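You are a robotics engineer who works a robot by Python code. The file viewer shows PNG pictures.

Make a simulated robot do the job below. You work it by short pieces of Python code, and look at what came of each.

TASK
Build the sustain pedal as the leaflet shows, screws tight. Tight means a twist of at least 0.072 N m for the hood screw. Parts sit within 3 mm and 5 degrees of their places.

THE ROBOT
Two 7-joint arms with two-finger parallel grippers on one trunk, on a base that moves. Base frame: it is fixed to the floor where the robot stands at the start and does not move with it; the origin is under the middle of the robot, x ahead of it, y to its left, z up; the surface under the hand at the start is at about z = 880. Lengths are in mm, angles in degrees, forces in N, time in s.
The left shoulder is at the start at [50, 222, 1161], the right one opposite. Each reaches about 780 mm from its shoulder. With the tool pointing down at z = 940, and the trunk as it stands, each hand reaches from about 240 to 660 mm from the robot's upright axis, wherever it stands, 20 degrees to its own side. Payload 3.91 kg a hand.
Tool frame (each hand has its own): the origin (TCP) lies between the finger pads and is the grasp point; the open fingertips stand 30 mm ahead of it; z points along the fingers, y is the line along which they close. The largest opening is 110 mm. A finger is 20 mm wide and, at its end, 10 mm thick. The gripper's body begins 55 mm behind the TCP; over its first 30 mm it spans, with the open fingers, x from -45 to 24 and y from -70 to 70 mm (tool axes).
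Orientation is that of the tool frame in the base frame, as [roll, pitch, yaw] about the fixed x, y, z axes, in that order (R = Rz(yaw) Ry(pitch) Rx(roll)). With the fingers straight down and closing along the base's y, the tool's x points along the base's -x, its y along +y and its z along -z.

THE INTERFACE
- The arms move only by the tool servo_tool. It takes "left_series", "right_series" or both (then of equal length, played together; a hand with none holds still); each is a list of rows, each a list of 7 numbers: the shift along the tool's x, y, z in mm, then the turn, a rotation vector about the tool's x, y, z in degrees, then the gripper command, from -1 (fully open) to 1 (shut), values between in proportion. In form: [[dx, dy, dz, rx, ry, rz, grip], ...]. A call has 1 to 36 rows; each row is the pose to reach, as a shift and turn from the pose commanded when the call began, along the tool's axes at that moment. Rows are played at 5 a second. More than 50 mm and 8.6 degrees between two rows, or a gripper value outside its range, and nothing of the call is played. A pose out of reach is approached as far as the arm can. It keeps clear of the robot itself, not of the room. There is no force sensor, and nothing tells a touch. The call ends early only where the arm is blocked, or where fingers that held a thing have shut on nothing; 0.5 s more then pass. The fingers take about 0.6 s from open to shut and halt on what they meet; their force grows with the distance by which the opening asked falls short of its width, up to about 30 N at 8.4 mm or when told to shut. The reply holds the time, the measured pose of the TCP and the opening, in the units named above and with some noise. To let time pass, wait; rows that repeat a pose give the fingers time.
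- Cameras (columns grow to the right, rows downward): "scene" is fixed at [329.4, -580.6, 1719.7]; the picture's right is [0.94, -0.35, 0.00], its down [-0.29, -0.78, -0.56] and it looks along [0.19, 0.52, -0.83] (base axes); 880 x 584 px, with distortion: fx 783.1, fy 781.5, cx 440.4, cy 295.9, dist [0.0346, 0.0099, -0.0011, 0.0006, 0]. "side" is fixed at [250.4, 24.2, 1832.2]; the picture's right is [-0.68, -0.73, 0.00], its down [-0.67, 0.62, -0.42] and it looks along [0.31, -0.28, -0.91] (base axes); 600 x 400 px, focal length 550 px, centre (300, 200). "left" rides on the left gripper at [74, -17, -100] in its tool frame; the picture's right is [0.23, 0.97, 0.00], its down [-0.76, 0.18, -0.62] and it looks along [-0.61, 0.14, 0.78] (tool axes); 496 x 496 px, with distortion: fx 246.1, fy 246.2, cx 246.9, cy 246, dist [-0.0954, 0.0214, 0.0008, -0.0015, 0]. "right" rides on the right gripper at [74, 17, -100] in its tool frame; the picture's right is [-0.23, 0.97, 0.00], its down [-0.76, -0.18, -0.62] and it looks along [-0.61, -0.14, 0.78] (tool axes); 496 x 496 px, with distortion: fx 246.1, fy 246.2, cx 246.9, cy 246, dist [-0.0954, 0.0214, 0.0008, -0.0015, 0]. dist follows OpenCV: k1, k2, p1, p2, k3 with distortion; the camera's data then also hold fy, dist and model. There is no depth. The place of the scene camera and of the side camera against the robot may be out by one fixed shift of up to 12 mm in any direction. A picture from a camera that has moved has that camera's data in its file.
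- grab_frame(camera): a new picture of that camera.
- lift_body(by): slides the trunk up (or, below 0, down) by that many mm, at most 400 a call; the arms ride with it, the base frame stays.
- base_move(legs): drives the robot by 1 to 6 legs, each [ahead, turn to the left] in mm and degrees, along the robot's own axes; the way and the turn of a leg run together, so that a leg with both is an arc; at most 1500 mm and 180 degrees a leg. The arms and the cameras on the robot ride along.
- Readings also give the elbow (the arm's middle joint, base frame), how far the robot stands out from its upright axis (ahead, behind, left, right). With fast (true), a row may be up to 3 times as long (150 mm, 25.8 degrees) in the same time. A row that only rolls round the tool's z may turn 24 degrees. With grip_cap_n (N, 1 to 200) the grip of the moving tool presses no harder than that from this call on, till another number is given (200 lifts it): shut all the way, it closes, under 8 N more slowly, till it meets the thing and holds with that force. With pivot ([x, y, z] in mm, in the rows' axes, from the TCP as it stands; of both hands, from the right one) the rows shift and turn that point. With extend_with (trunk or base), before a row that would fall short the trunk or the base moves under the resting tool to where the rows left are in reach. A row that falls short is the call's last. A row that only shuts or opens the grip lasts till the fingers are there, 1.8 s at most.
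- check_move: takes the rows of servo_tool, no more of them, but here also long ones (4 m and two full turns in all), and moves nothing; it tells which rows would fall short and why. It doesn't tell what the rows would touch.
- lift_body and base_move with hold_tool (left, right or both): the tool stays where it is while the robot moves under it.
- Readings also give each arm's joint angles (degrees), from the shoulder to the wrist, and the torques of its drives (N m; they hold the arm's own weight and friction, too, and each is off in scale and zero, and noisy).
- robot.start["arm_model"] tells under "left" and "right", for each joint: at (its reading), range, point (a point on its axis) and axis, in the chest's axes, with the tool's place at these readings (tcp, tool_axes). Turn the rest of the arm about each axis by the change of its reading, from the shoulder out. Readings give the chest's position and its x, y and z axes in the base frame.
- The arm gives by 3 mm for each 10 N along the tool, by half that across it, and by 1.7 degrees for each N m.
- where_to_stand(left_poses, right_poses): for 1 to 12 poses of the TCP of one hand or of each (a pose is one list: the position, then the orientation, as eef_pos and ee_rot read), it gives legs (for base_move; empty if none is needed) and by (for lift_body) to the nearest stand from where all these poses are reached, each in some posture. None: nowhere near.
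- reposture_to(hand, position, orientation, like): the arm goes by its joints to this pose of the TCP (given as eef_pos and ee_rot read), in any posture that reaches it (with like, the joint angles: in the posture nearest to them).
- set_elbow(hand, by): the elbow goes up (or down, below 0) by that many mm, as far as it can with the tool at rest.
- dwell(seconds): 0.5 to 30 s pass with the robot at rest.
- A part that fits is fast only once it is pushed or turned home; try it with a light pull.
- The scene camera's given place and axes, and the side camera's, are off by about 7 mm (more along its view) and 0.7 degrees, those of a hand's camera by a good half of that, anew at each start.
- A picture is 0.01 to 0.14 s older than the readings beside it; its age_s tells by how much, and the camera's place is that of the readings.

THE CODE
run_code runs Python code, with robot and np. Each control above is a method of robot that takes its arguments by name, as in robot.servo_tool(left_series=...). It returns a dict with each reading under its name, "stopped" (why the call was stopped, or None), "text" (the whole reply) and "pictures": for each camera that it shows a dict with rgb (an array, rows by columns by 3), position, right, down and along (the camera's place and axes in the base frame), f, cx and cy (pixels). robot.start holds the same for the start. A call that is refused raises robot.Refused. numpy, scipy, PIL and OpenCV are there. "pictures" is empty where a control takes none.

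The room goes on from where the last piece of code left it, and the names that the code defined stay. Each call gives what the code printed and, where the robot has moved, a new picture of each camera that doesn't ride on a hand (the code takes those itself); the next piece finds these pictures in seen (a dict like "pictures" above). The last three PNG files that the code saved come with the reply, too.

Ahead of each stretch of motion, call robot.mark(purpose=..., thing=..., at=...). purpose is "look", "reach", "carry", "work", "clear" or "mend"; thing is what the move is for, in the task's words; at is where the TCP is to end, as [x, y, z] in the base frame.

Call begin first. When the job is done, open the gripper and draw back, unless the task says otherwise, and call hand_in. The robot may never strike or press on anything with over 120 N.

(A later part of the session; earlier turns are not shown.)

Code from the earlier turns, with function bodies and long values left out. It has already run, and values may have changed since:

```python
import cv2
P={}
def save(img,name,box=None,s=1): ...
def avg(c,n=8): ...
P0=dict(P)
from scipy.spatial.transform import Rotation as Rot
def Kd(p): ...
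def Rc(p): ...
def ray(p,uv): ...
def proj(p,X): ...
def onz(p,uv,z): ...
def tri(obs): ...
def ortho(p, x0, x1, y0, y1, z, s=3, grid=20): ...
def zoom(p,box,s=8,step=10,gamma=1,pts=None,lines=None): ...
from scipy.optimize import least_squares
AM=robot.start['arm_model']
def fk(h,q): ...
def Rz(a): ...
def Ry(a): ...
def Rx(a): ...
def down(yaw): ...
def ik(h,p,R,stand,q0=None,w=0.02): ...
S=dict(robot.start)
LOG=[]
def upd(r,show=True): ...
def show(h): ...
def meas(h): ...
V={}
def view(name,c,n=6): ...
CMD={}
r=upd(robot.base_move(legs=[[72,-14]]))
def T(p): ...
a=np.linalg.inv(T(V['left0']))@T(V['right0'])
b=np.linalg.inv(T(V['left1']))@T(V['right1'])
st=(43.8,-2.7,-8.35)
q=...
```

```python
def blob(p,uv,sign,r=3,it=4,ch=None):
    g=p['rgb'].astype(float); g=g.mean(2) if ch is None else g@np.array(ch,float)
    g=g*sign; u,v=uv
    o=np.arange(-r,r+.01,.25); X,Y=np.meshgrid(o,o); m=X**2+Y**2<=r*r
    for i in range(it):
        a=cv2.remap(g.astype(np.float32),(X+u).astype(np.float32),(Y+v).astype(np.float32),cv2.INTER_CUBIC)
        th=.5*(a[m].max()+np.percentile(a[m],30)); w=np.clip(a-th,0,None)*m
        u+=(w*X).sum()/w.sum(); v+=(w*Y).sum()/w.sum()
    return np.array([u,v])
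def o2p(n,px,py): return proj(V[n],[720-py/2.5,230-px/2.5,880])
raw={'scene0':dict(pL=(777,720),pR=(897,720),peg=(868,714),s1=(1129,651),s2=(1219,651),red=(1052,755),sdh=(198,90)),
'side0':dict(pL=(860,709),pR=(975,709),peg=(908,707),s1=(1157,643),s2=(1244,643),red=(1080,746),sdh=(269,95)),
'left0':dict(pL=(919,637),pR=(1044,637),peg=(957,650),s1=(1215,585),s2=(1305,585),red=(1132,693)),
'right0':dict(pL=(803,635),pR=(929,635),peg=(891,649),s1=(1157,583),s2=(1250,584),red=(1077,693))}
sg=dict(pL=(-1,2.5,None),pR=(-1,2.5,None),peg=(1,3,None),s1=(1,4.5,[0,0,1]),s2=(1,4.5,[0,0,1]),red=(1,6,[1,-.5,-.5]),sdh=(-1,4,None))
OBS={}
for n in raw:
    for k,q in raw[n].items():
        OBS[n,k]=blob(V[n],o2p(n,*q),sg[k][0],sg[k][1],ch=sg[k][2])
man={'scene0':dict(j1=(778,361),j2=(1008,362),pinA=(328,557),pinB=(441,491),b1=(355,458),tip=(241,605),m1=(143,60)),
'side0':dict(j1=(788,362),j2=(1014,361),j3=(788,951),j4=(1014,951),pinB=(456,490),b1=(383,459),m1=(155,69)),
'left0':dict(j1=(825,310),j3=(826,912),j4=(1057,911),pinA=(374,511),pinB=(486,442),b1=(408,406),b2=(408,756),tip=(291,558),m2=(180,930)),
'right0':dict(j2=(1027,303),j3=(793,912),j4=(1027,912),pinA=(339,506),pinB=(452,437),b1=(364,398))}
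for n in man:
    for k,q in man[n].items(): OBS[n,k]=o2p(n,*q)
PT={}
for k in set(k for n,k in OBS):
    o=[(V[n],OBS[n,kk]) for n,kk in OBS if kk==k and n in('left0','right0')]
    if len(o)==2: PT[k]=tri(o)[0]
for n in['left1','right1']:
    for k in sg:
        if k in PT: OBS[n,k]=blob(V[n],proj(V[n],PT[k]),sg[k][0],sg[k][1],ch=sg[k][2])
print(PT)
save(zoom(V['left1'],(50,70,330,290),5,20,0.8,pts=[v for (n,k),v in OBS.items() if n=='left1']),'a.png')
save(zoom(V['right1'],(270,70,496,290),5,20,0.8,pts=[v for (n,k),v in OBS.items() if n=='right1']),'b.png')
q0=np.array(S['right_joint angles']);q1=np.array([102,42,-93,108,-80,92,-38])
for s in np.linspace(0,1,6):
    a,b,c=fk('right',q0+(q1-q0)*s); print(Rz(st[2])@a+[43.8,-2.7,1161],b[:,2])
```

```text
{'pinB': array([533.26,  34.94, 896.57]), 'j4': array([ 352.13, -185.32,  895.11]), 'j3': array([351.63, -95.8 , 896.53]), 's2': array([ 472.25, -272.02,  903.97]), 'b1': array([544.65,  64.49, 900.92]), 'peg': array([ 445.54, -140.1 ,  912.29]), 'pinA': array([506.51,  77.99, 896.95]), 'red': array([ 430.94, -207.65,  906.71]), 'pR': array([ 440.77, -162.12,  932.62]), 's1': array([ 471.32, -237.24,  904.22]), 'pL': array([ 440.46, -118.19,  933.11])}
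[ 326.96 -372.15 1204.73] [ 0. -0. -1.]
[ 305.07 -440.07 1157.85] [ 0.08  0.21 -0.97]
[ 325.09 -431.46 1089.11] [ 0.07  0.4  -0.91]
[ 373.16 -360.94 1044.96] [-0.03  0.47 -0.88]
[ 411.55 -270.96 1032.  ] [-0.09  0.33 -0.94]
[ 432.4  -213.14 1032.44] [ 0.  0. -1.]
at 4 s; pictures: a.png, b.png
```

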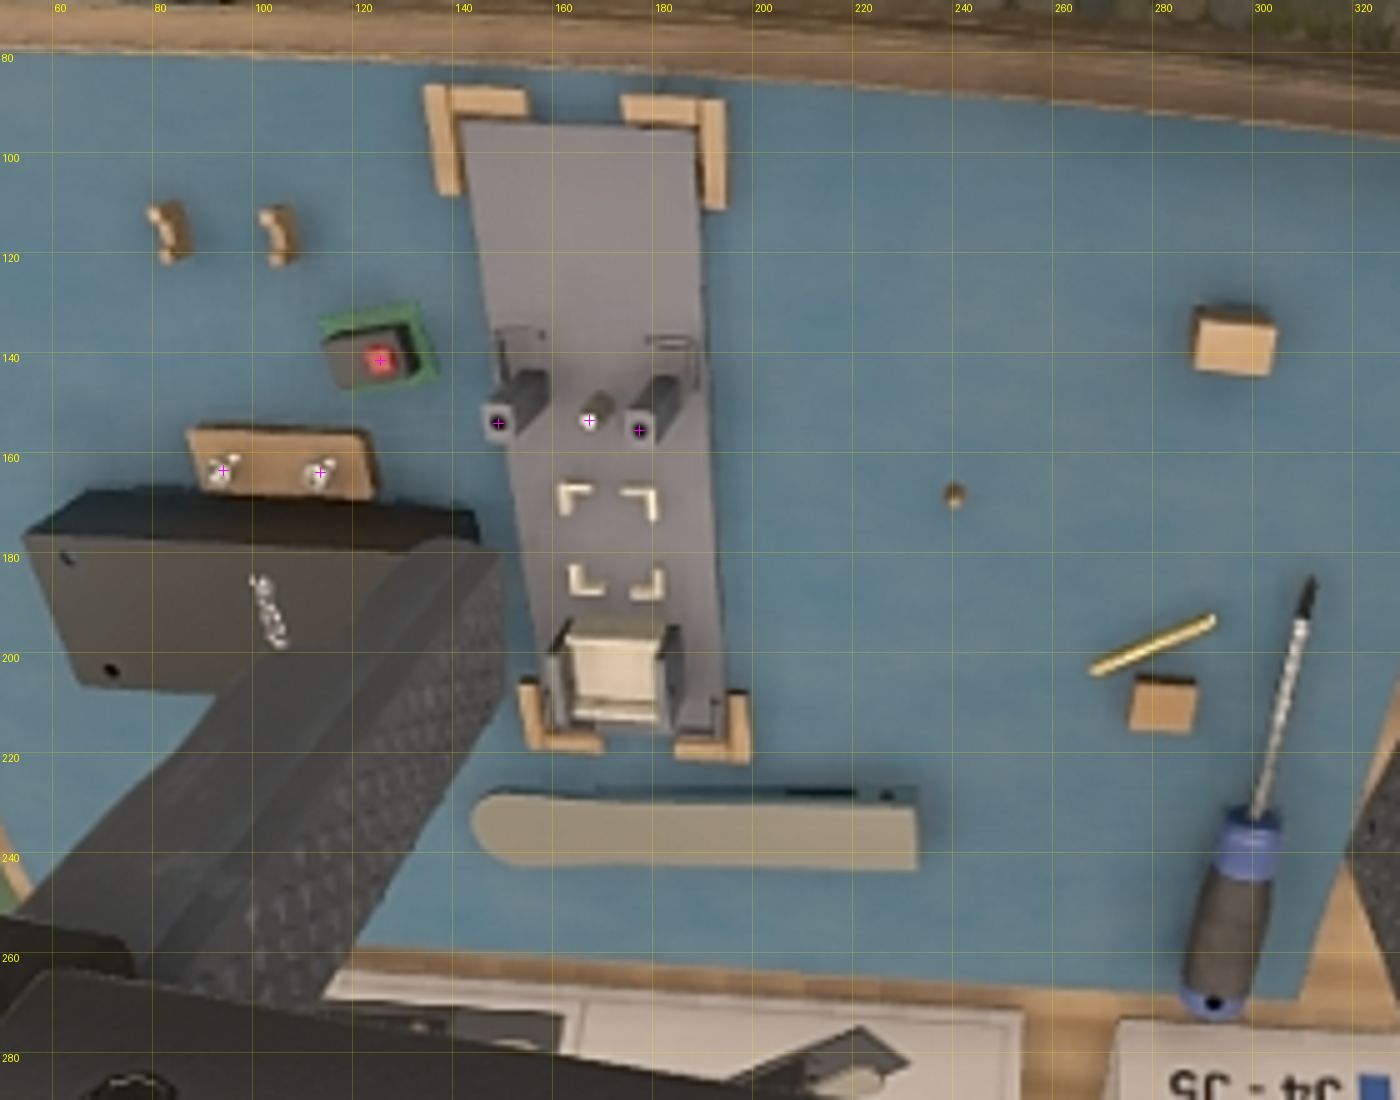

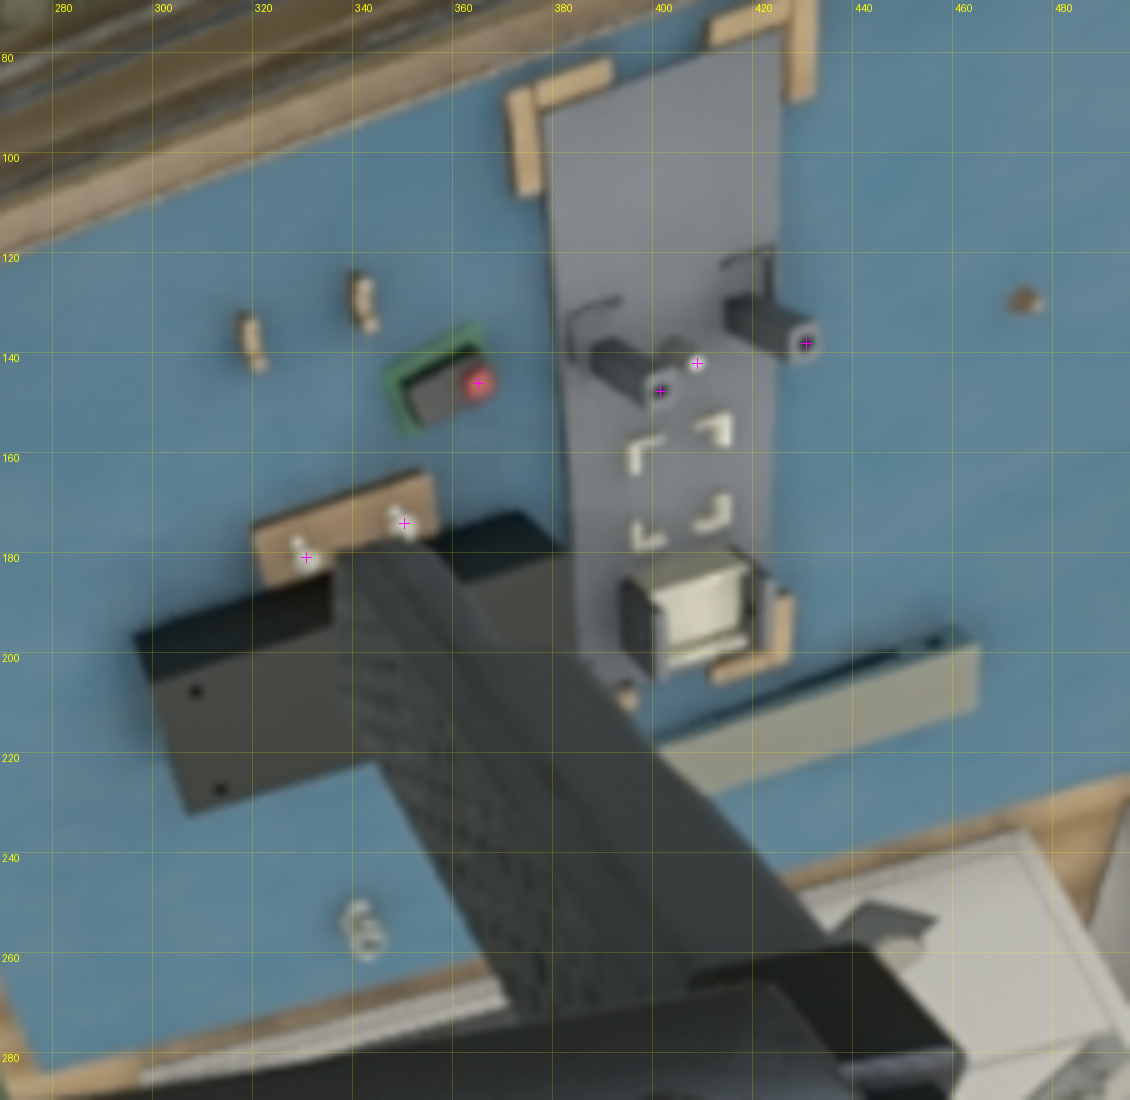

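```python
def eul(R): return Rot.from_matrix(R).as_euler('xyz',degrees=True).tolist()
robot.mark(purpose='reach',thing='switch',at=[431,-213,920])
tgt=np.array([432,-205,1015.]);R=down(96)
r=upd(robot.reposture_to(hand='right',position=tgt.tolist(),orientation=eul(R),like=[102,42,-93,108,-80,92,-38]))
print(r['text'])
CMD['right']=(tgt,R); CMD['left']=meas('left')
view('right2','right');view('left1b','left');view('scene2','scene');view('side2','side')
for n in ['left1b','right2']:
    p,R=V[n]['tool']; print(V[n]['position'],R.T@(V[n]['position']-p))
print(V['left1']['position'])
save(zoom(V['right2'],(0,0,496,330),3,20,0.8,pts=proj(V['right2'],list(PT.values()))),'a.png')
```

```text
t: 7.6
left_eef_pos: [384.3, -15.8, 1207.7]
left_ee_rot: [179.9, 0.0, 171.7]
left_width: 110.1
left_joint angles: [116.4, 19.5, -74.1, 97.0, -60.6, 109.4, -93.7]
left_joint torques: [9.68, -1.42, 5.18, -2.69, 0.2, 0.04, -0.05]
left_elbow: [389.2, 252.5, 1291.4]
right_eef_pos: [432.2, -206.4, 1015.0]
right_ee_rot: [-179.8, -0.3, 96.1]
right_width: 110.1
right_joint angles: [98.8, 40.9, -92.3, 108.3, -82.3, 91.2, -37.1]
right_joint torques: [9.38, -0.24, 4.92, -0.89, 0.07, 0.01, 0.0]
right_elbow: [268.5, -440.3, 1199.1]
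trunk travel left (down, up): [-403.0, 79.0]
robot x, y, heading: [42.4, -1.0, -8.2]
stands out: [485.0, 293.0, 365.0, 461.0]
chest position: [43.7, -1.6, 1160.8]
chest axes: [[0.9893, -0.146, 0.0], [0.146, 0.9893, 0.0], [0.0, 0.0, 1.0]]
[ 307.9  -22.6 1309.1] [  74.62  -17.58 -101.43]
[ 443.2 -131.  1115.7] [  74.33   18.6  -100.38]
[ 308.   -22.6 1309.1]
at 8 s; pictures: scene, side, a.png
```

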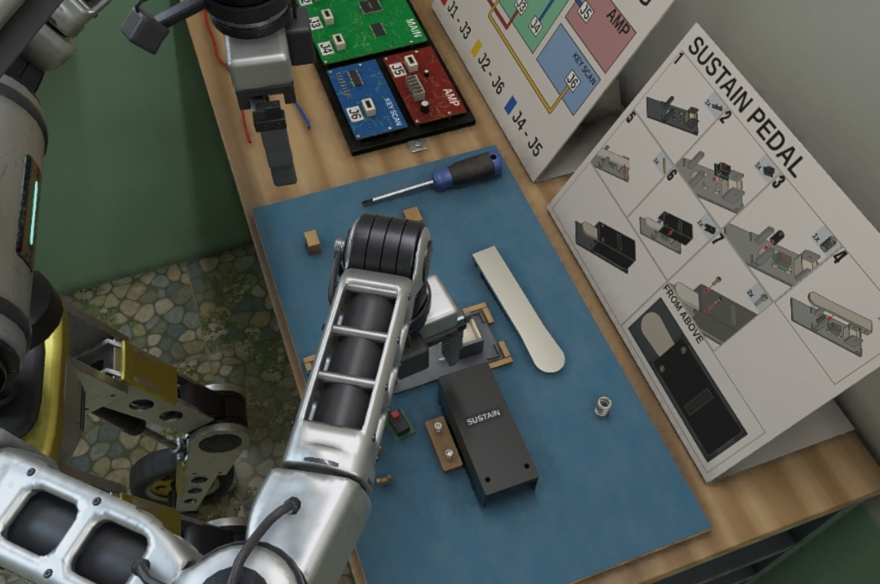

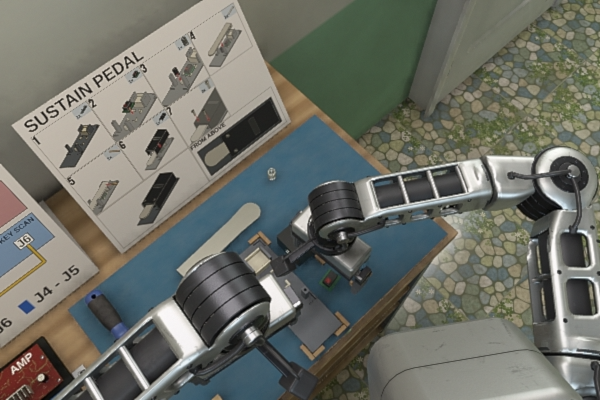

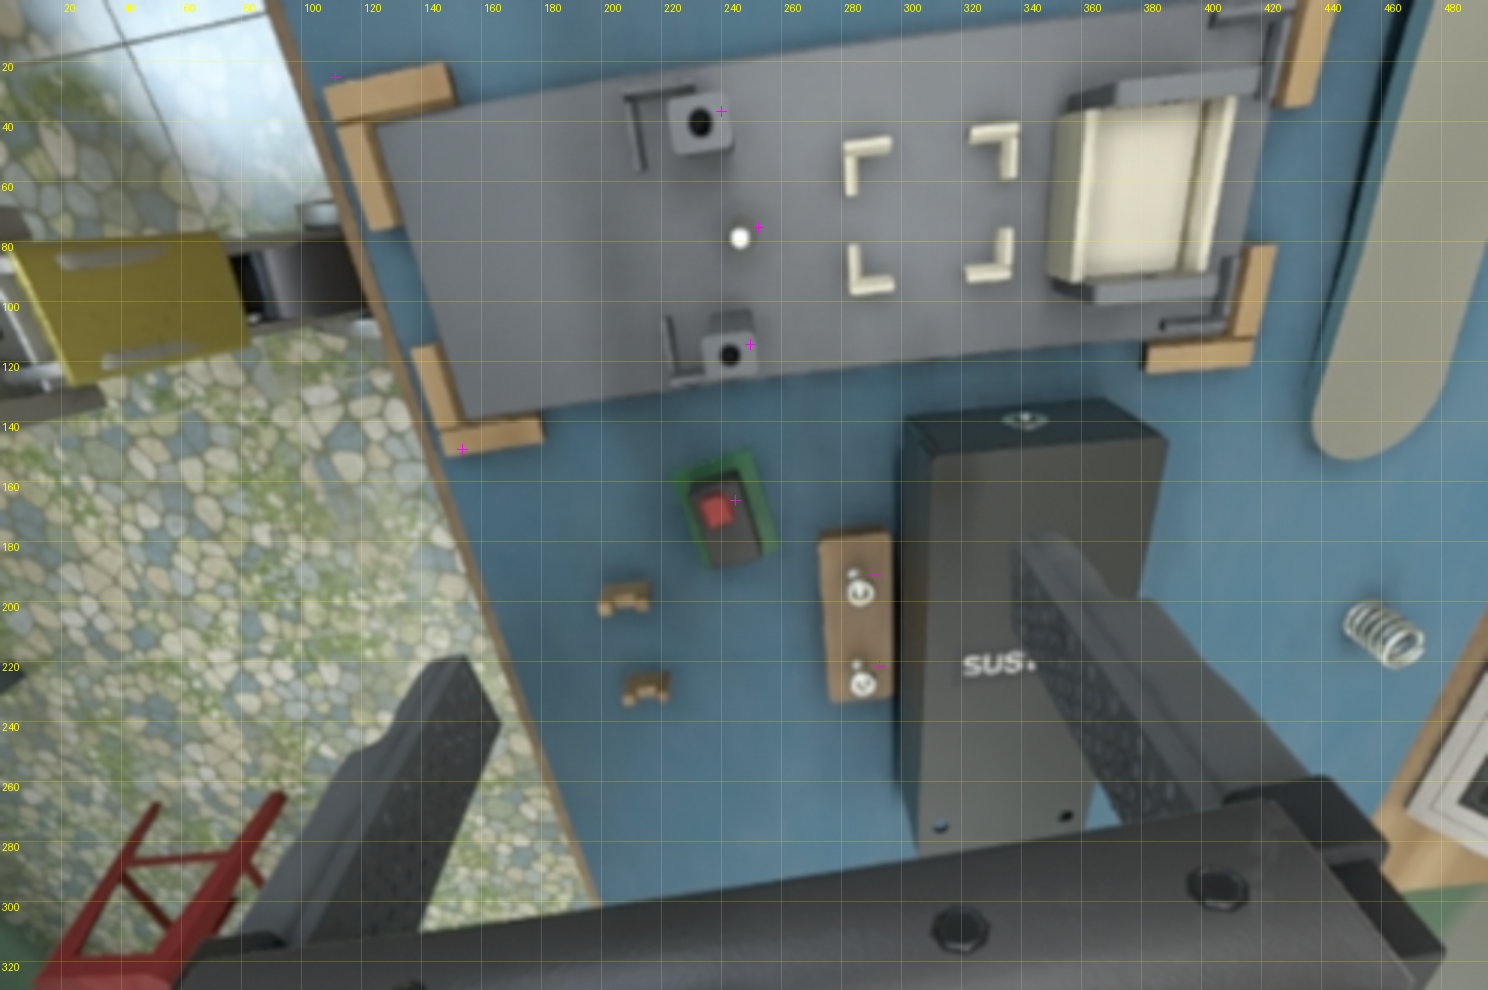

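```python
def mk(p,R):
    M=np.eye(4);M[:3,:3]=R;M[:3,3]=p;return M
def dT(v): return mk(v[:3],Rot.from_rotvec(np.radians(v[3:])).as_matrix())
def lg(M): return np.r_[M[:3,3],np.degrees(Rot.from_matrix(M[:3,:3]).as_rotvec())]
inv=np.linalg.inv
def nomM(s):
    return mk([74,17*s,-100.3],Rc(dict(right=[-.225*s,.974,0],down=[-.763,-.1765*s,-.622],along=[-.606,-.14*s,.783])))
M0={'left':nomM(-1),'right':nomM(1)}
def withT(p,M):
    q=dict(p); q['position']=M[:3,3]; q['right'],q['down'],q['along']=M[:3,0],M[:3,1],M[:3,2]; return q
def tool0(p):
    A=mk(*p['tool']); B=T(p)@inv(M0[p['cam']])
    return A@dT(.4*lg(inv(A)@B))
for n in ['left0','left1','right0','right1','right2']:
    p=V[n]; print(n,lg(inv(mk(*p['tool']))@T(p)@inv(M0[p['cam']])))
for k,uv in dict(pL=(233,40),pR=(243,118),peg=(246,79),red=(238,170),s1=(286,197),s2=(287,228)).items():
    OBS['right2',k]=blob(V['right2'],uv,sg[k][0],{'red':8}.get(k,6),ch=sg[k][2])
for k,uv in dict(j3=(107.5,29),j4=(148,151.5),j2=(416.5,120.5),h1=(312.7,275),h2=(354.7,271.5)).items(): OBS['right2',k]=np.array(uv)
for k,uv in dict(j4=(134,86.5),j3=(194.5,89.5),j1=(199.3,222),j2=(155.2,219.3),pinA=(292.5,193.3),pinB=(267.5,204),b1=(282,211),b2=(296.2,139),tip=(312,185),sdh=(292.3,270),h1=(63,181),h2=(71.8,203.5)).items(): OBS['left1',k]=np.array(uv)
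for k,uv in dict(j4=(371,88),j1=(427.5,202),h1=(308.6,207.8),h2=(313.7,227.4)).items(): OBS['right1',k]=np.array(uv)
OBS['scene0','h1']=o2p('scene0',1330,578);OBS['scene0','h2']=o2p('scene0',1332,460)
for n in['left0','left1','right0','right1']:
    for k in['s1','s2']: OBS.pop((n,k),None)
CAL={c:np.zeros(6) for c in['left','right','scene','side']}; DV={}
def camT(n,cal=None,dv=None):
    p=V[n];c=p['cam']; cal=CAL[c] if cal is None else cal
    if c in M0:
        if 'T0' not in p: p['T0']=tool0(p)
        return p['T0']@dT(DV.get(n,np.zeros(6)) if dv is None else dv)@M0[c]@dT(cal)
    return T(p)@dT(cal)
def C(n): return withT(V[n],camT(n))
def Ctool(n): c=V[n]['cam']; return withT(V[n],M0[c]@dT(CAL[c]))
def ba():
    ks=sorted(k for k in set(k for n,k in OBS) if sum(kk==k for n,kk in OBS)>1)
    ns=sorted(set(n for n,k in OBS)); hs=[n for n in ns if V[n]['cam'] in M0]; cs=list(CAL)
    for k in ks: PT[k]=tri([(C(n),OBS[n,kk]) for n,kk in OBS if kk==k])[0]
    x0=np.r_[np.ravel([CAL[c] for c in cs]),np.ravel([DV.get(n,np.zeros(6)) for n in hs]),np.ravel([PT[k] for k in ks])]
    def f(x):
        o=[]
        for i,c in enumerate(cs):
            CAL[c]=x[6*i:6*i+6]; o.append(CAL[c]/([2.5]*3+[.3]*3 if c in M0 else [10]*3+[.5]*3))
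        for i,n in enumerate(hs):
            DV[n]=x[24+6*i:30+6*i]; o.append(DV[n]/([.5]*3+[.1]*3))
        for i,k in enumerate(ks): PT[k]=x[24+6*len(hs)+3*i:][:3]
        for n in ns:
            kk=[k for k in ks if (n,k) in OBS]
            o.append(((proj(C(n),[PT[k] for k in kk])-[OBS[n,k] for k in kk])/np.array([.25 if k in('pL','pR','peg','h1','h2') else .5 for k in kk])[:,None]).ravel())
        return np.concatenate(o)
    s=least_squares(f,x0,loss='soft_l1'); f(s.x); print('rms',np.sqrt(np.mean(s.fun**2)))
    sd=np.sqrt(np.diag(inv(s.jac.T@s.jac)))
    for i,c in enumerate(cs): print(c,CAL[c],sd[6*i:6*i+6])
    for i,k in enumerate(ks): print(k,PT[k],sd[24+6*len(hs)+3*i:][:3])
ba()
tips=[[x,y,30] for x in(-10,10) for y in(-55,55,-65,65)]
save(zoom(V['right2'],(100,160,400,300),5,10,0.6,pts=proj(Ctool('right2'),tips)),'a.png')
save(zoom(V['left1'],(100,160,400,300),5,10,0.6,pts=proj(Ctool('left1'),tips)),'b.png')
```

```text
left0 [ 0.12 -0.83 -0.55  0.01 -0.02 -0.07]
left1 [ 0.22 -0.66 -1.23  0.12 -0.18 -0.  ]
right0 [-1.36 -0.66  0.71 -0.1   0.01 -0.07]
right1 [-2.79  1.11  0.14  0.03 -0.1  -0.02]
right2 [-0.08  1.34 -0.43 -0.05 -0.28  0.27]
rms 0.3593085633476274
left [ 1.29 -0.83 -2.74  0.05 -0.14  0.21] [1.9  1.89 2.17 0.21 0.2  0.21]
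right [ 1.55 -1.26  0.    0.27 -0.06 -0.1 ] [1.23 1.88 1.78 0.21 0.18 0.19]
scene [ 5.33 -1.11 10.39 -0.13  0.34 -0.37] [4.64 3.98 3.3  0.25 0.3  0.23]
side [  2.58 -11.59   2.03   0.19  -0.03   0.06] [5.11 6.26 4.19 0.37 0.3  0.22]
b1 [541.13  64.71 900.17] [1.76 1.93 3.28]
b2 [403.4   64.13 911.25] [2.84 2.29 8.39]
h1 [ 490.03 -320.65  930.4 ] [0.84 0.76 2.58]
h2 [ 534.3  -321.04  930.09] [0.9  0.81 2.6 ]
j1 [580.4  -95.35 896.65] [1.4  1.35 3.01]
j2 [ 581.23 -183.81  895.48] [1.24 1.1  2.93]
j3 [347.92 -95.24 895.56] [1.18 1.24 2.77]
j4 [ 347.77 -184.26  895.94] [1.04 1.03 2.72]
m1 [698.76 155.45 891.38] [2.66 2.74 4.12]
pL [ 436.39 -117.82  933.51] [1.01 1.1  2.63]
pR [ 436.46 -161.65  933.35] [0.93 0.98 2.58]
peg [ 441.37 -139.68  912.44] [0.97 1.04 2.67]
pinA [503.96  78.94 895.3 ] [1.8  2.1  3.44]
pinB [530.1   35.63 895.26] [1.67 1.8  3.25]
red [ 426.42 -207.16  907.74] [0.91 0.92 2.67]
s1 [ 466.58 -236.93  907.97] [0.99 0.93 2.74]
s2 [ 466.47 -271.97  908.07] [0.93 0.89 2.71]
sdh [673.54 107.09 922.38] [2.28 2.3  3.5 ]
tip [484.78 110.97 896.85] [1.93 2.39 3.85]
at 8 s; pictures: a.png, b.png
```

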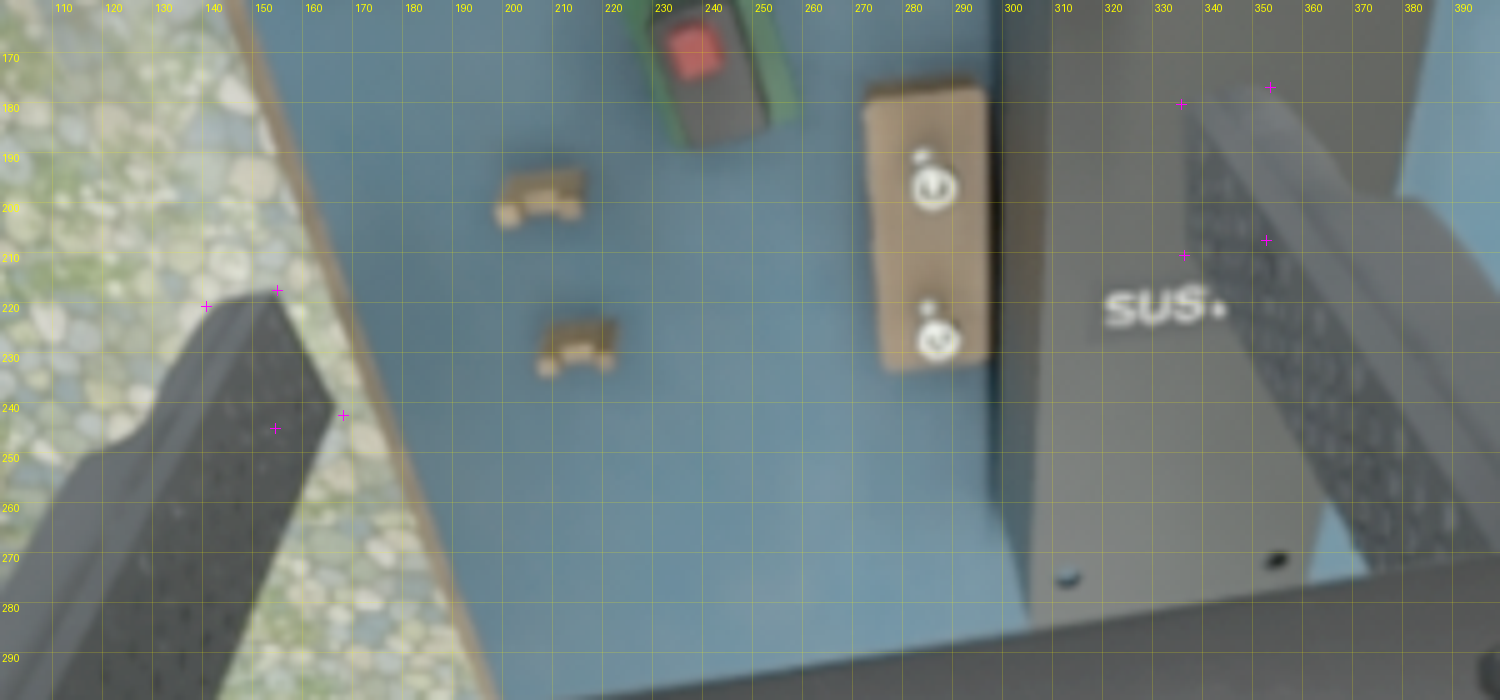

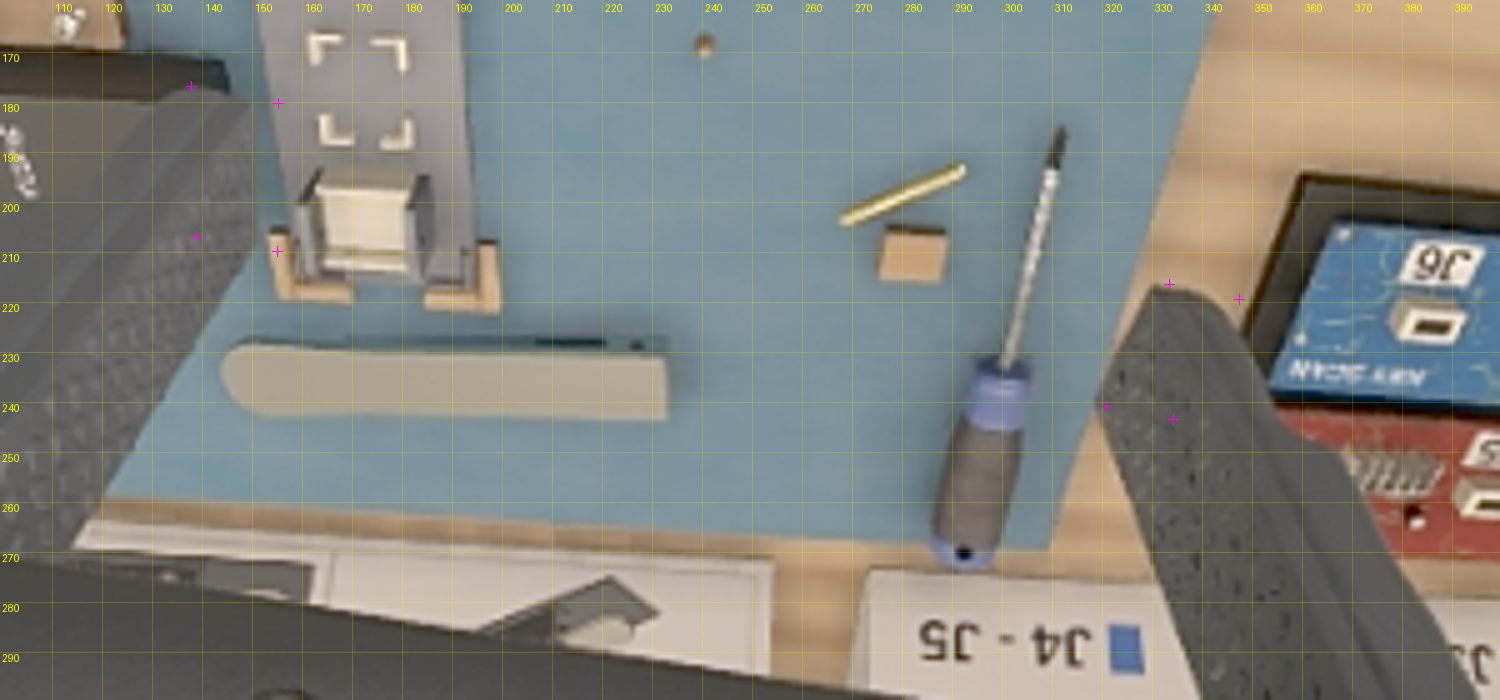

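```python
FO={'right':[((1,-55.05),(154.3,217.7)),((-1,-55.05),(166.8,240.5)),((1,55.05),(336.5,181)),((-1,55.05),(337.3,208))],
    'left':[((1,-55.05),(150.3,180.5)),((-1,-55.05),(150,208.5)),((1,55.05),(330,216.5)),((-1,55.05),(318.5,239.5))]}
def ba(verbose=True):
    ks=sorted(k for k in set(k for n,k in OBS) if sum(kk==k for n,kk in OBS)>1)
    ns=sorted(set(n for n,k in OBS)); hs=[n for n in ns if V[n]['cam'] in M0]; cs=list(CAL)
    for k in ks: PT[k]=tri([(C(n),OBS[n,kk]) for n,kk in OBS if kk==k])[0]
    x0=np.r_[np.ravel([CAL[c] for c in cs]),np.ravel([DV.get(n,np.zeros(6)) for n in hs]),np.ravel([PT[k] for k in ks])]
    def f(x):
        o=[]
        for i,c in enumerate(cs):
            CAL[c]=x[6*i:6*i+6]; o.append(CAL[c]/([2.5]*3+[.3]*3 if c in M0 else [10]*3+[.5]*3))
            if c in M0: o.append((proj(Ctool(c+'0'),[[9.2*a[0],a[1],30] for a,b in FO[c]])-[b for a,b in FO[c]]).ravel()/.6)
        for i,n in enumerate(hs):
            DV[n]=x[24+6*i:30+6*i]; o.append(DV[n]/([.6]*3+[.1]*3))
        for i,k in enumerate(ks): PT[k]=x[24+6*len(hs)+3*i:][:3]
        for n in ns:
            kk=[k for k in ks if (n,k) in OBS]
            o.append(((proj(C(n),[PT[k] for k in kk])-[OBS[n,k] for k in kk])/np.array([.2 if k in('pL','pR','peg','h1','h2') else .4 for k in kk])[:,None]).ravel())
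        return np.concatenate(o)
    s=least_squares(f,x0,loss='soft_l1',f_scale=2); f(s.x); print('rms',np.sqrt(np.mean(s.fun**2)))
    sd=np.sqrt(np.diag(inv(s.jac.T@s.jac)))
    for i,c in enumerate(cs): print(c,CAL[c],sd[6*i:6*i+6])
    if verbose:
        for i,k in enumerate(ks): print(k,PT[k],sd[24+6*len(hs)+3*i:][:3])
ba()
save(ortho(C('right2'),400,600,-290,-90,PT['j1'][2],6,10),'a.png')
save(ortho(C('scene0'),400,600,-290,-90,PT['j1'][2],6,10),'b.png')
```

```text
rms 0.482670046172442
left [ 4.28 -0.34 -1.46  0.15 -0.35  0.15] [0.47 0.49 0.49 0.16 0.14 0.11]
right [ 1.85 -0.71  0.98  0.33 -0.11 -0.14] [0.44 0.46 0.48 0.15 0.13 0.11]
scene [ 5.13 -1.68 10.24 -0.2   0.39 -0.37] [3.66 3.14 2.22 0.2  0.24 0.16]
side [  0.99 -11.28   0.95   0.21   0.03   0.04] [4.4  5.   2.4  0.3  0.26 0.15]
b1 [542.07  65.44 897.86] [1.19 0.97 1.89]
b2 [404.36  65.29 907.82] [2.08 1.32 6.48]
h1 [ 490.58 -320.96  929.21] [0.72 0.7  1.12]
h2 [ 534.95 -321.36  928.88] [0.79 0.74 1.17]
j1 [581.32 -95.16 894.74] [1.04 0.79 1.6 ]
j2 [ 582.16 -183.85  893.89] [0.97 0.77 1.51]
j3 [348.15 -94.81 894.04] [0.71 0.64 1.14]
j4 [ 347.99 -184.23  894.44] [0.66 0.66 1.12]
m1 [700.23 156.44 888.8 ] [1.92 1.66 2.8 ]
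pL [ 437.01 -117.55  931.69] [0.65 0.57 1.06]
pR [ 437.04 -161.59  931.75] [0.63 0.58 1.  ]
peg [ 441.97 -139.53  910.67] [0.66 0.6  1.11]
pinA [504.82  79.74 892.95] [1.18 1.08 2.03]
pinB [531.    36.26 893.  ] [1.12 0.91 1.83]
red [ 426.91 -207.25  906.26] [0.66 0.64 1.14]
s1 [ 467.17 -237.11  906.54] [0.74 0.71 1.27]
s2 [ 467.02 -272.19  906.71] [0.73 0.74 1.26]
sdh [674.89 107.92 919.94] [1.63 1.27 2.18]
tip [485.65 111.89 894.32] [1.25 1.25 2.39]
at 8 s; pictures: a.png, b.png
```

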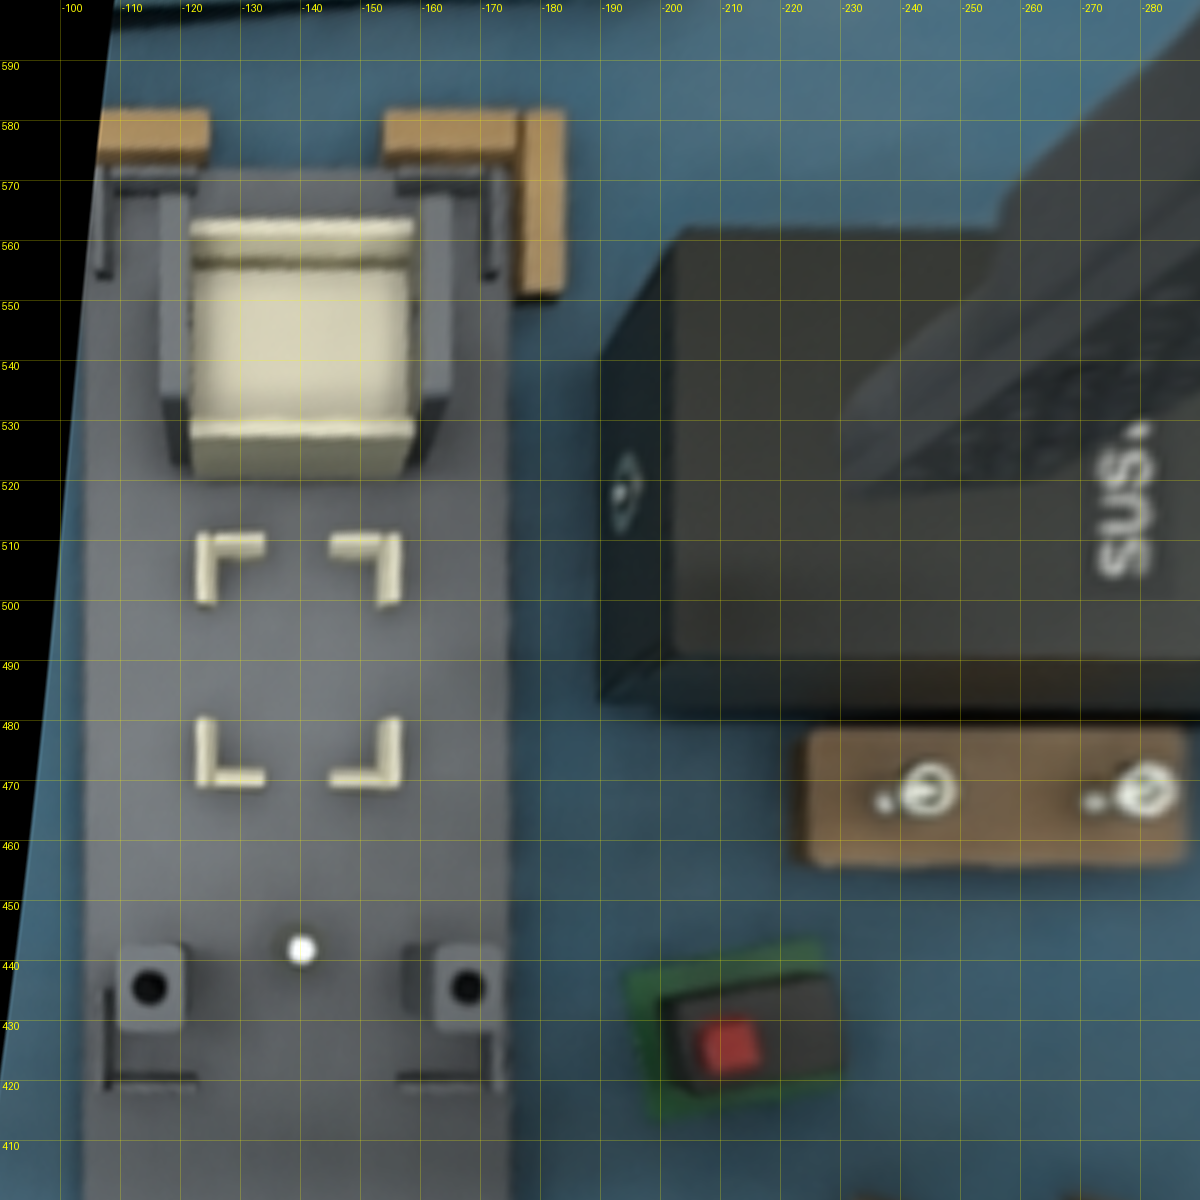

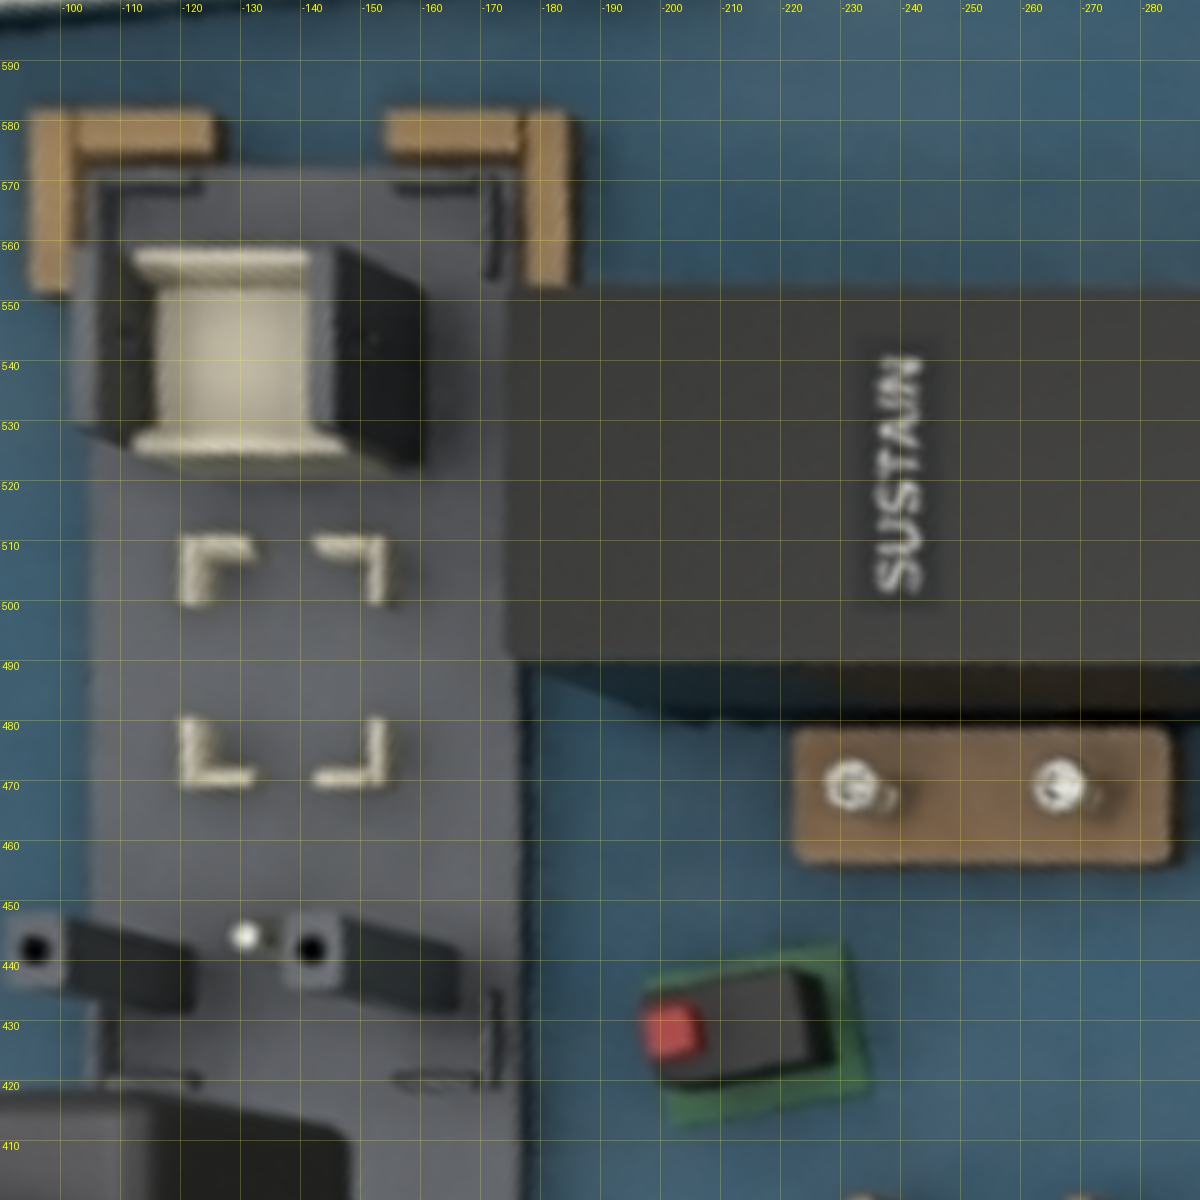

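```python
from scipy.interpolate import PchipInterpolator
CUR={'right':mk(*CMD['right']),'left':mk(*meas('left'))}
GR={'right':-1.,'left':-1.}
def g_of(w): return float(np.clip(1-w/55.,-1,1))
def plan(h,wps,w=None,v=150,om=40,n=None,gspan=(0,1),ease=True):
    # wps: list of (pos,R or None); smooth path from the commanded pose
    A=CUR[h]; ps=[A[:3,3]]; rv=[np.zeros(3)]; Rp=A[:3,:3]; ts=[0]; Rs=[Rp]
    for p,R in wps:
        R=Rp if R is None else R; p=np.array(p,float)
        ang=np.degrees(Rot.from_matrix(Rp.T@R).magnitude())
        ts.append(ts[-1]+max(np.linalg.norm(p-ps[-1])/v,ang/om,1e-3)); ps.append(p); Rs.append(R); Rp=R
    ts=np.array(ts); Tt=ts[-1]
    ra=min(.4,Tt*.5) if ease else 0
    if n is None: n=max(1,int(np.ceil((Tt+ra)*5)))
    u=np.linspace(0,1,400); fr=ra/(Tt+ra)+1e-6
    sp=np.clip(np.minimum(u,1-u)/fr,0,1); cs=np.cumsum(sp); cs/=cs[-1]
    tt=np.interp(np.arange(1,n+1)/n,u,cs)*Tt
    f=PchipInterpolator(ts,np.array(ps))
    from scipy.spatial.transform import Slerp
    sl=Slerp(ts,Rot.from_matrix(np.array(Rs)))
    g1=GR[h] if w is None else g_of(w)
    out=[]
    for i,t in enumerate(tt):
        a=np.clip(((i+1)/n-gspan[0])/(gspan[1]-gspan[0]),0,1)
        out.append((mk(f(min(t,Tt)),sl(min(t,Tt)).as_matrix()),GR[h]+(g1-GR[h])*a))
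    return out
def rows(h,pl): return [[float(x) for x in lg(inv(CUR[h])@M)]+[float(np.clip(g,-1,1))] for M,g in pl]
def play(check=False,quiet=False,**kw):
    pls={h:kw.pop(h) for h in('left','right') if h in kw}
    n=max(len(p) for p in pls.values())
    pls={h:p+[p[-1]]*(n-len(p)) for h,p in pls.items()}
    for i in range(0,n,36):
        a={h+'_series':rows(h,p[i:i+36]) for h,p in pls.items()}
        c=robot.check_move(**a)
        if check: print(n,c['text']); return
        if 'would fall short' in c['text']: print('NOT PLAYED',c['text']); raise RuntimeError('short')
        r=upd(robot.servo_tool(**a,**kw))
        for h,p in pls.items():
            CUR[h],GR[h]=p[i:i+36][-1]
            if r['stopped']: CUR[h]=mk(*meas(h))
            CMD[h]=(CUR[h][:3,3].copy(),CUR[h][:3,:3].copy())
        if r['stopped']: print(r['text']); break
    if not quiet:
        for h in pls:
            show(h); print('  meas-cmd',meas(h)[0]-CUR[h][:3,3],np.degrees(Rot.from_matrix(meas(h)[1]@CUR[h][:3,:3].T).as_rotvec()))
    return r
def grip(h,w,**kw): return play(**{h:[(CUR[h].copy(),g_of(w))]},**kw)
def pos(h): return CUR[h][:3,3].copy()
def ori(h): return CUR[h][:3,:3].copy()
robot.mark(purpose='reach',thing='switch',at=[428.3,-214.2,926.5])
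play(right=plan('right',[([428.6,-213.5,950],down(99.5)),([428.3,-214.2,926.5],None)],w=30,v=90,gspan=(0,.5)))
view('right3','right')
save(zoom(V['right3'],(80,0,420,300),4,20,0.7,pts=proj(C('right3'),list(PT.values()))),'a.png')
```

```text
right t 9.3 pos [428.2, -214.3, 925.5] rot [180.0, 0.0, 99.4] w 30.0 
  q [89.0, 42.3, -97.5, 109.7, -93.5, 82.6, -40.2] tq [9.01, 0.58, 4.63, 0.33, -0.07, -0.09, 0.0] chest [43.8, -1.7, 1160.9]
  meas-cmd [-0.1 -0.1 -1. ] [-0.   0.  -0.1]
at 9 s; pictures: scene, side, a.png
```

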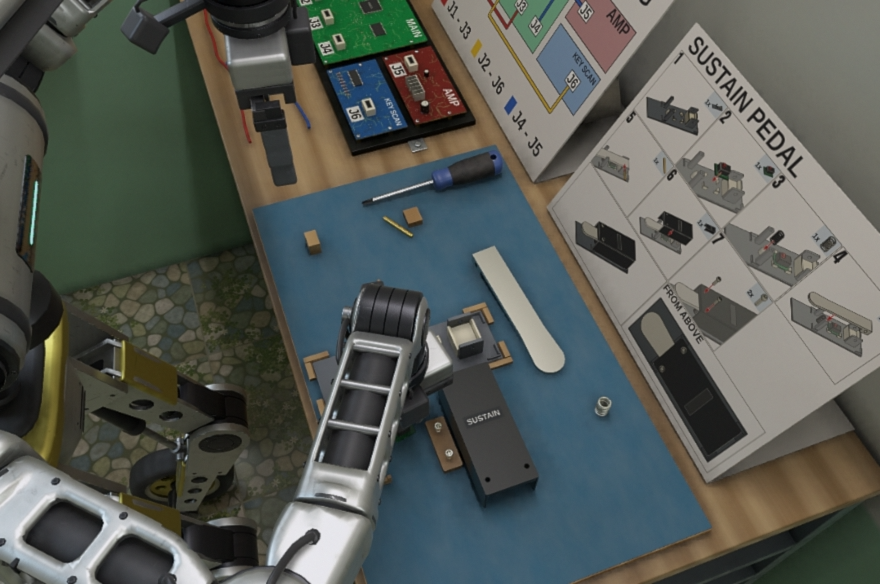

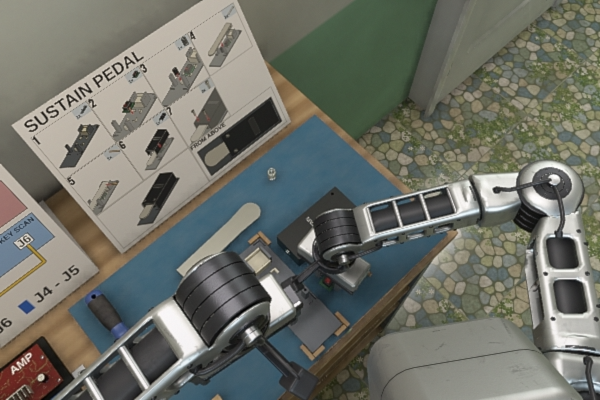

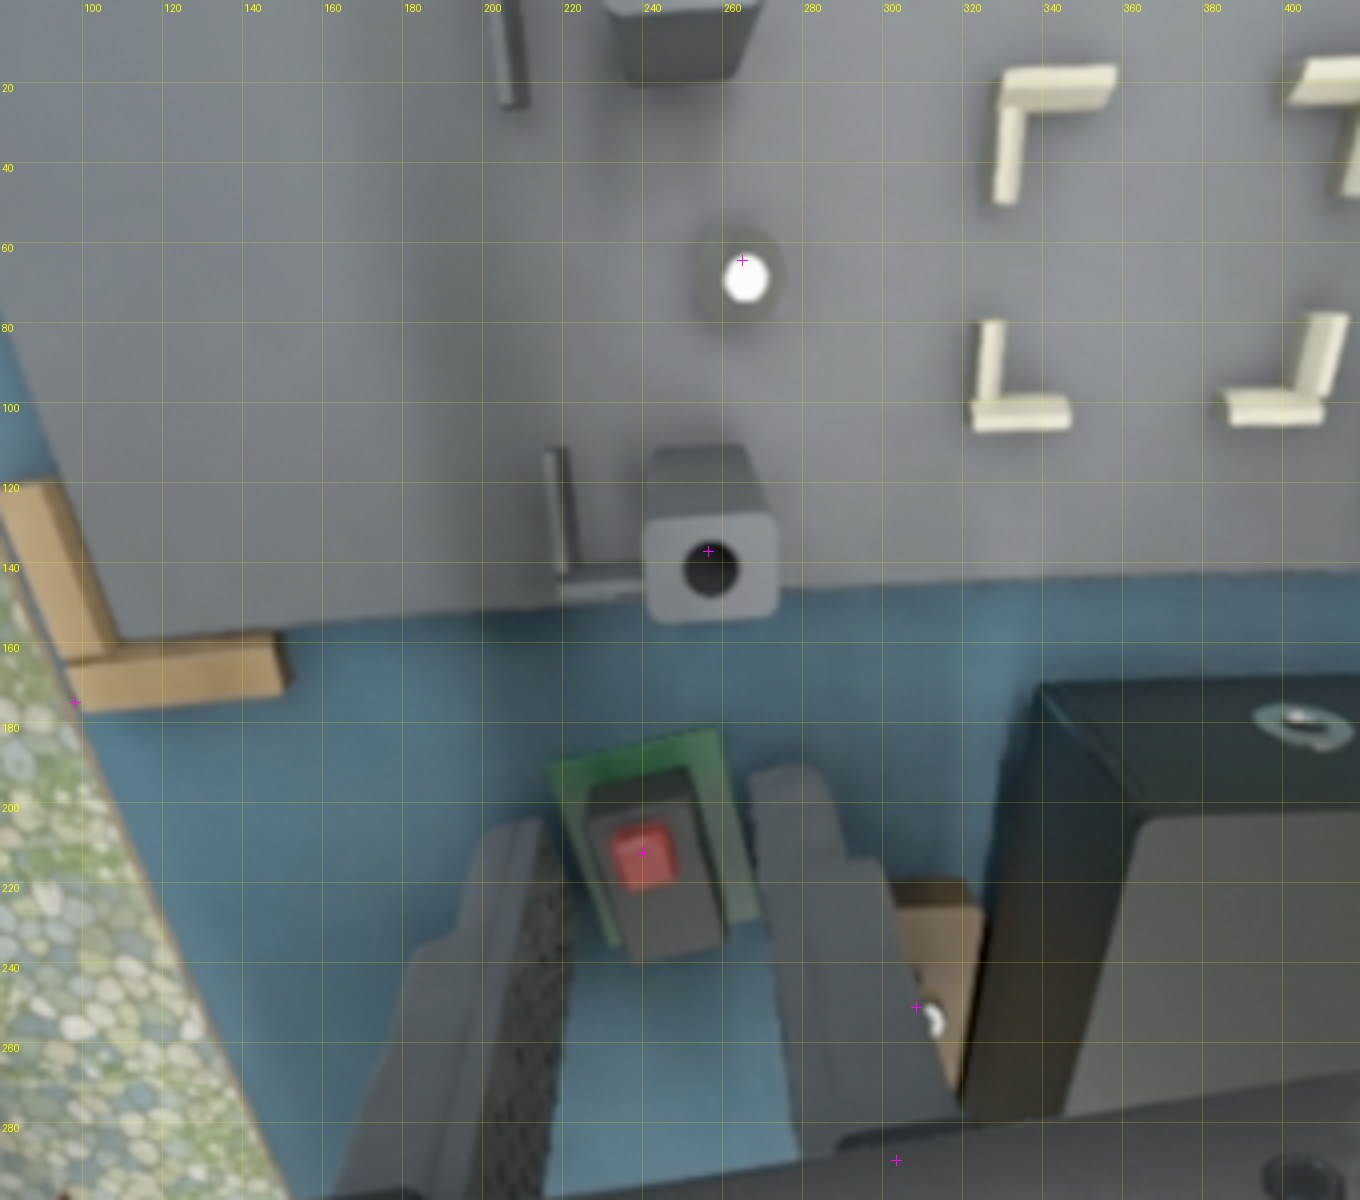

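```python
def tool0(p):
    A=mk(*p['tool']); B=T(p)@inv(M0[p['cam']])
    if p.get('cmd') is not None: return A@dT(.2*lg(inv(A)@B)+.4*lg(inv(A)@mk(*p['cmd'])))
    return A@dT(.25*lg(inv(A)@B))
for p in V.values(): p.pop('T0',None)
n='right3'
OBS[n,'pR']=blob(V[n],(257,142),-1,10);OBS[n,'peg']=blob(V[n],(266,69),1,9);OBS[n,'j4']=np.array([100,177.5])
OBS[n,'red']=blob(V[n],(240.5,214),1,13,ch=[1,-.5,-.5])+[0,.8]
FO['right']+= [((1,-15.),(215.7,203.5)),((1,15.),(266.7,193))]
ba(); print(DV)
print(lg(inv(mk(*V[n]['tool']))@T(V[n])@inv(M0['right'])))
save(zoom(V['right3'],(190,170,300,260),10,10,0.6),'a.png')
save(zoom(V['right2'],(210,30,350,200),7,10,0.7),'b.png')
```

```text
rms 0.511135942501967
left [ 4.63 -0.33 -1.44  0.15 -0.47  0.1 ] [0.46 0.46 0.49 0.15 0.14 0.11]
right [ 1.99 -0.68  1.05  0.26 -0.16 -0.16] [0.37 0.4  0.46 0.14 0.12 0.11]
scene [ 4.5  -2.23 10.49 -0.26  0.44 -0.38] [3.61 3.13 2.13 0.2  0.23 0.15]
side [  0.63 -10.96   1.27   0.26   0.08   0.04] [4.4  5.   2.32 0.3  0.26 0.15]
b1 [542.06  64.66 897.8 ] [1.05 0.85 1.68]
b2 [404.52  64.7  907.38] [2.04 1.24 6.45]
h1 [ 490.4  -321.46  929.79] [0.57 0.6  0.91]
h2 [ 534.73 -321.88  929.48] [0.63 0.64 0.95]
j1 [581.19 -95.88 895.01] [0.89 0.68 1.39]
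j2 [ 581.96 -184.53  894.29] [0.82 0.66 1.31]
j3 [348.19 -95.47 894.05] [0.57 0.54 1.  ]
j4 [ 347.96 -184.84  894.88] [0.51 0.53 0.83]
m1 [700.15 155.56 888.65] [1.77 1.55 2.62]
pL [ 436.96 -118.15  931.88] [0.5  0.46 0.88]
pR [ 436.98 -162.15  931.99] [0.47 0.47 0.8 ]
peg [ 441.92 -140.18  910.93] [0.49 0.48 0.91]
pinA [504.85  78.99 892.82] [1.05 0.96 1.82]
pinB [530.98  35.5  892.98] [0.98 0.79 1.63]
red [ 426.82 -207.83  906.64] [0.48 0.53 0.86]
s1 [ 467.05 -237.68  906.96] [0.59 0.61 1.09]
s2 [ 466.89 -272.74  907.2 ] [0.59 0.64 1.07]
sdh [674.79 107.1  919.83] [1.48 1.16 2.  ]
tip [485.7  111.14 894.14] [1.14 1.13 2.21]
{'left0': array([ 0.53, -0.29, -0.05,  0.04,  0.06, -0.01]), 'left1': array([-0.46, -0.91, -0.1 ,  0.05, -0.05,  0.01]), 'right0': array([ 0.31, -0.17,  0.12,  0.03,  0.04, -0.02]), 'right1': array([ 0.19,  0.12, -0.04, -0.  ,  0.04, -0.01]), 'right2': array([ 0.22,  0.86, -0.1 , -0.01, -0.03,  0.06]), 'right3': array([ 1.1 ,  0.05,  0.15, -0.01,  0.01, -0.01])}
[ 0.02  1.35  1.46  0.05 -0.09  0.02]
at 9 s; pictures: a.png, b.png
```

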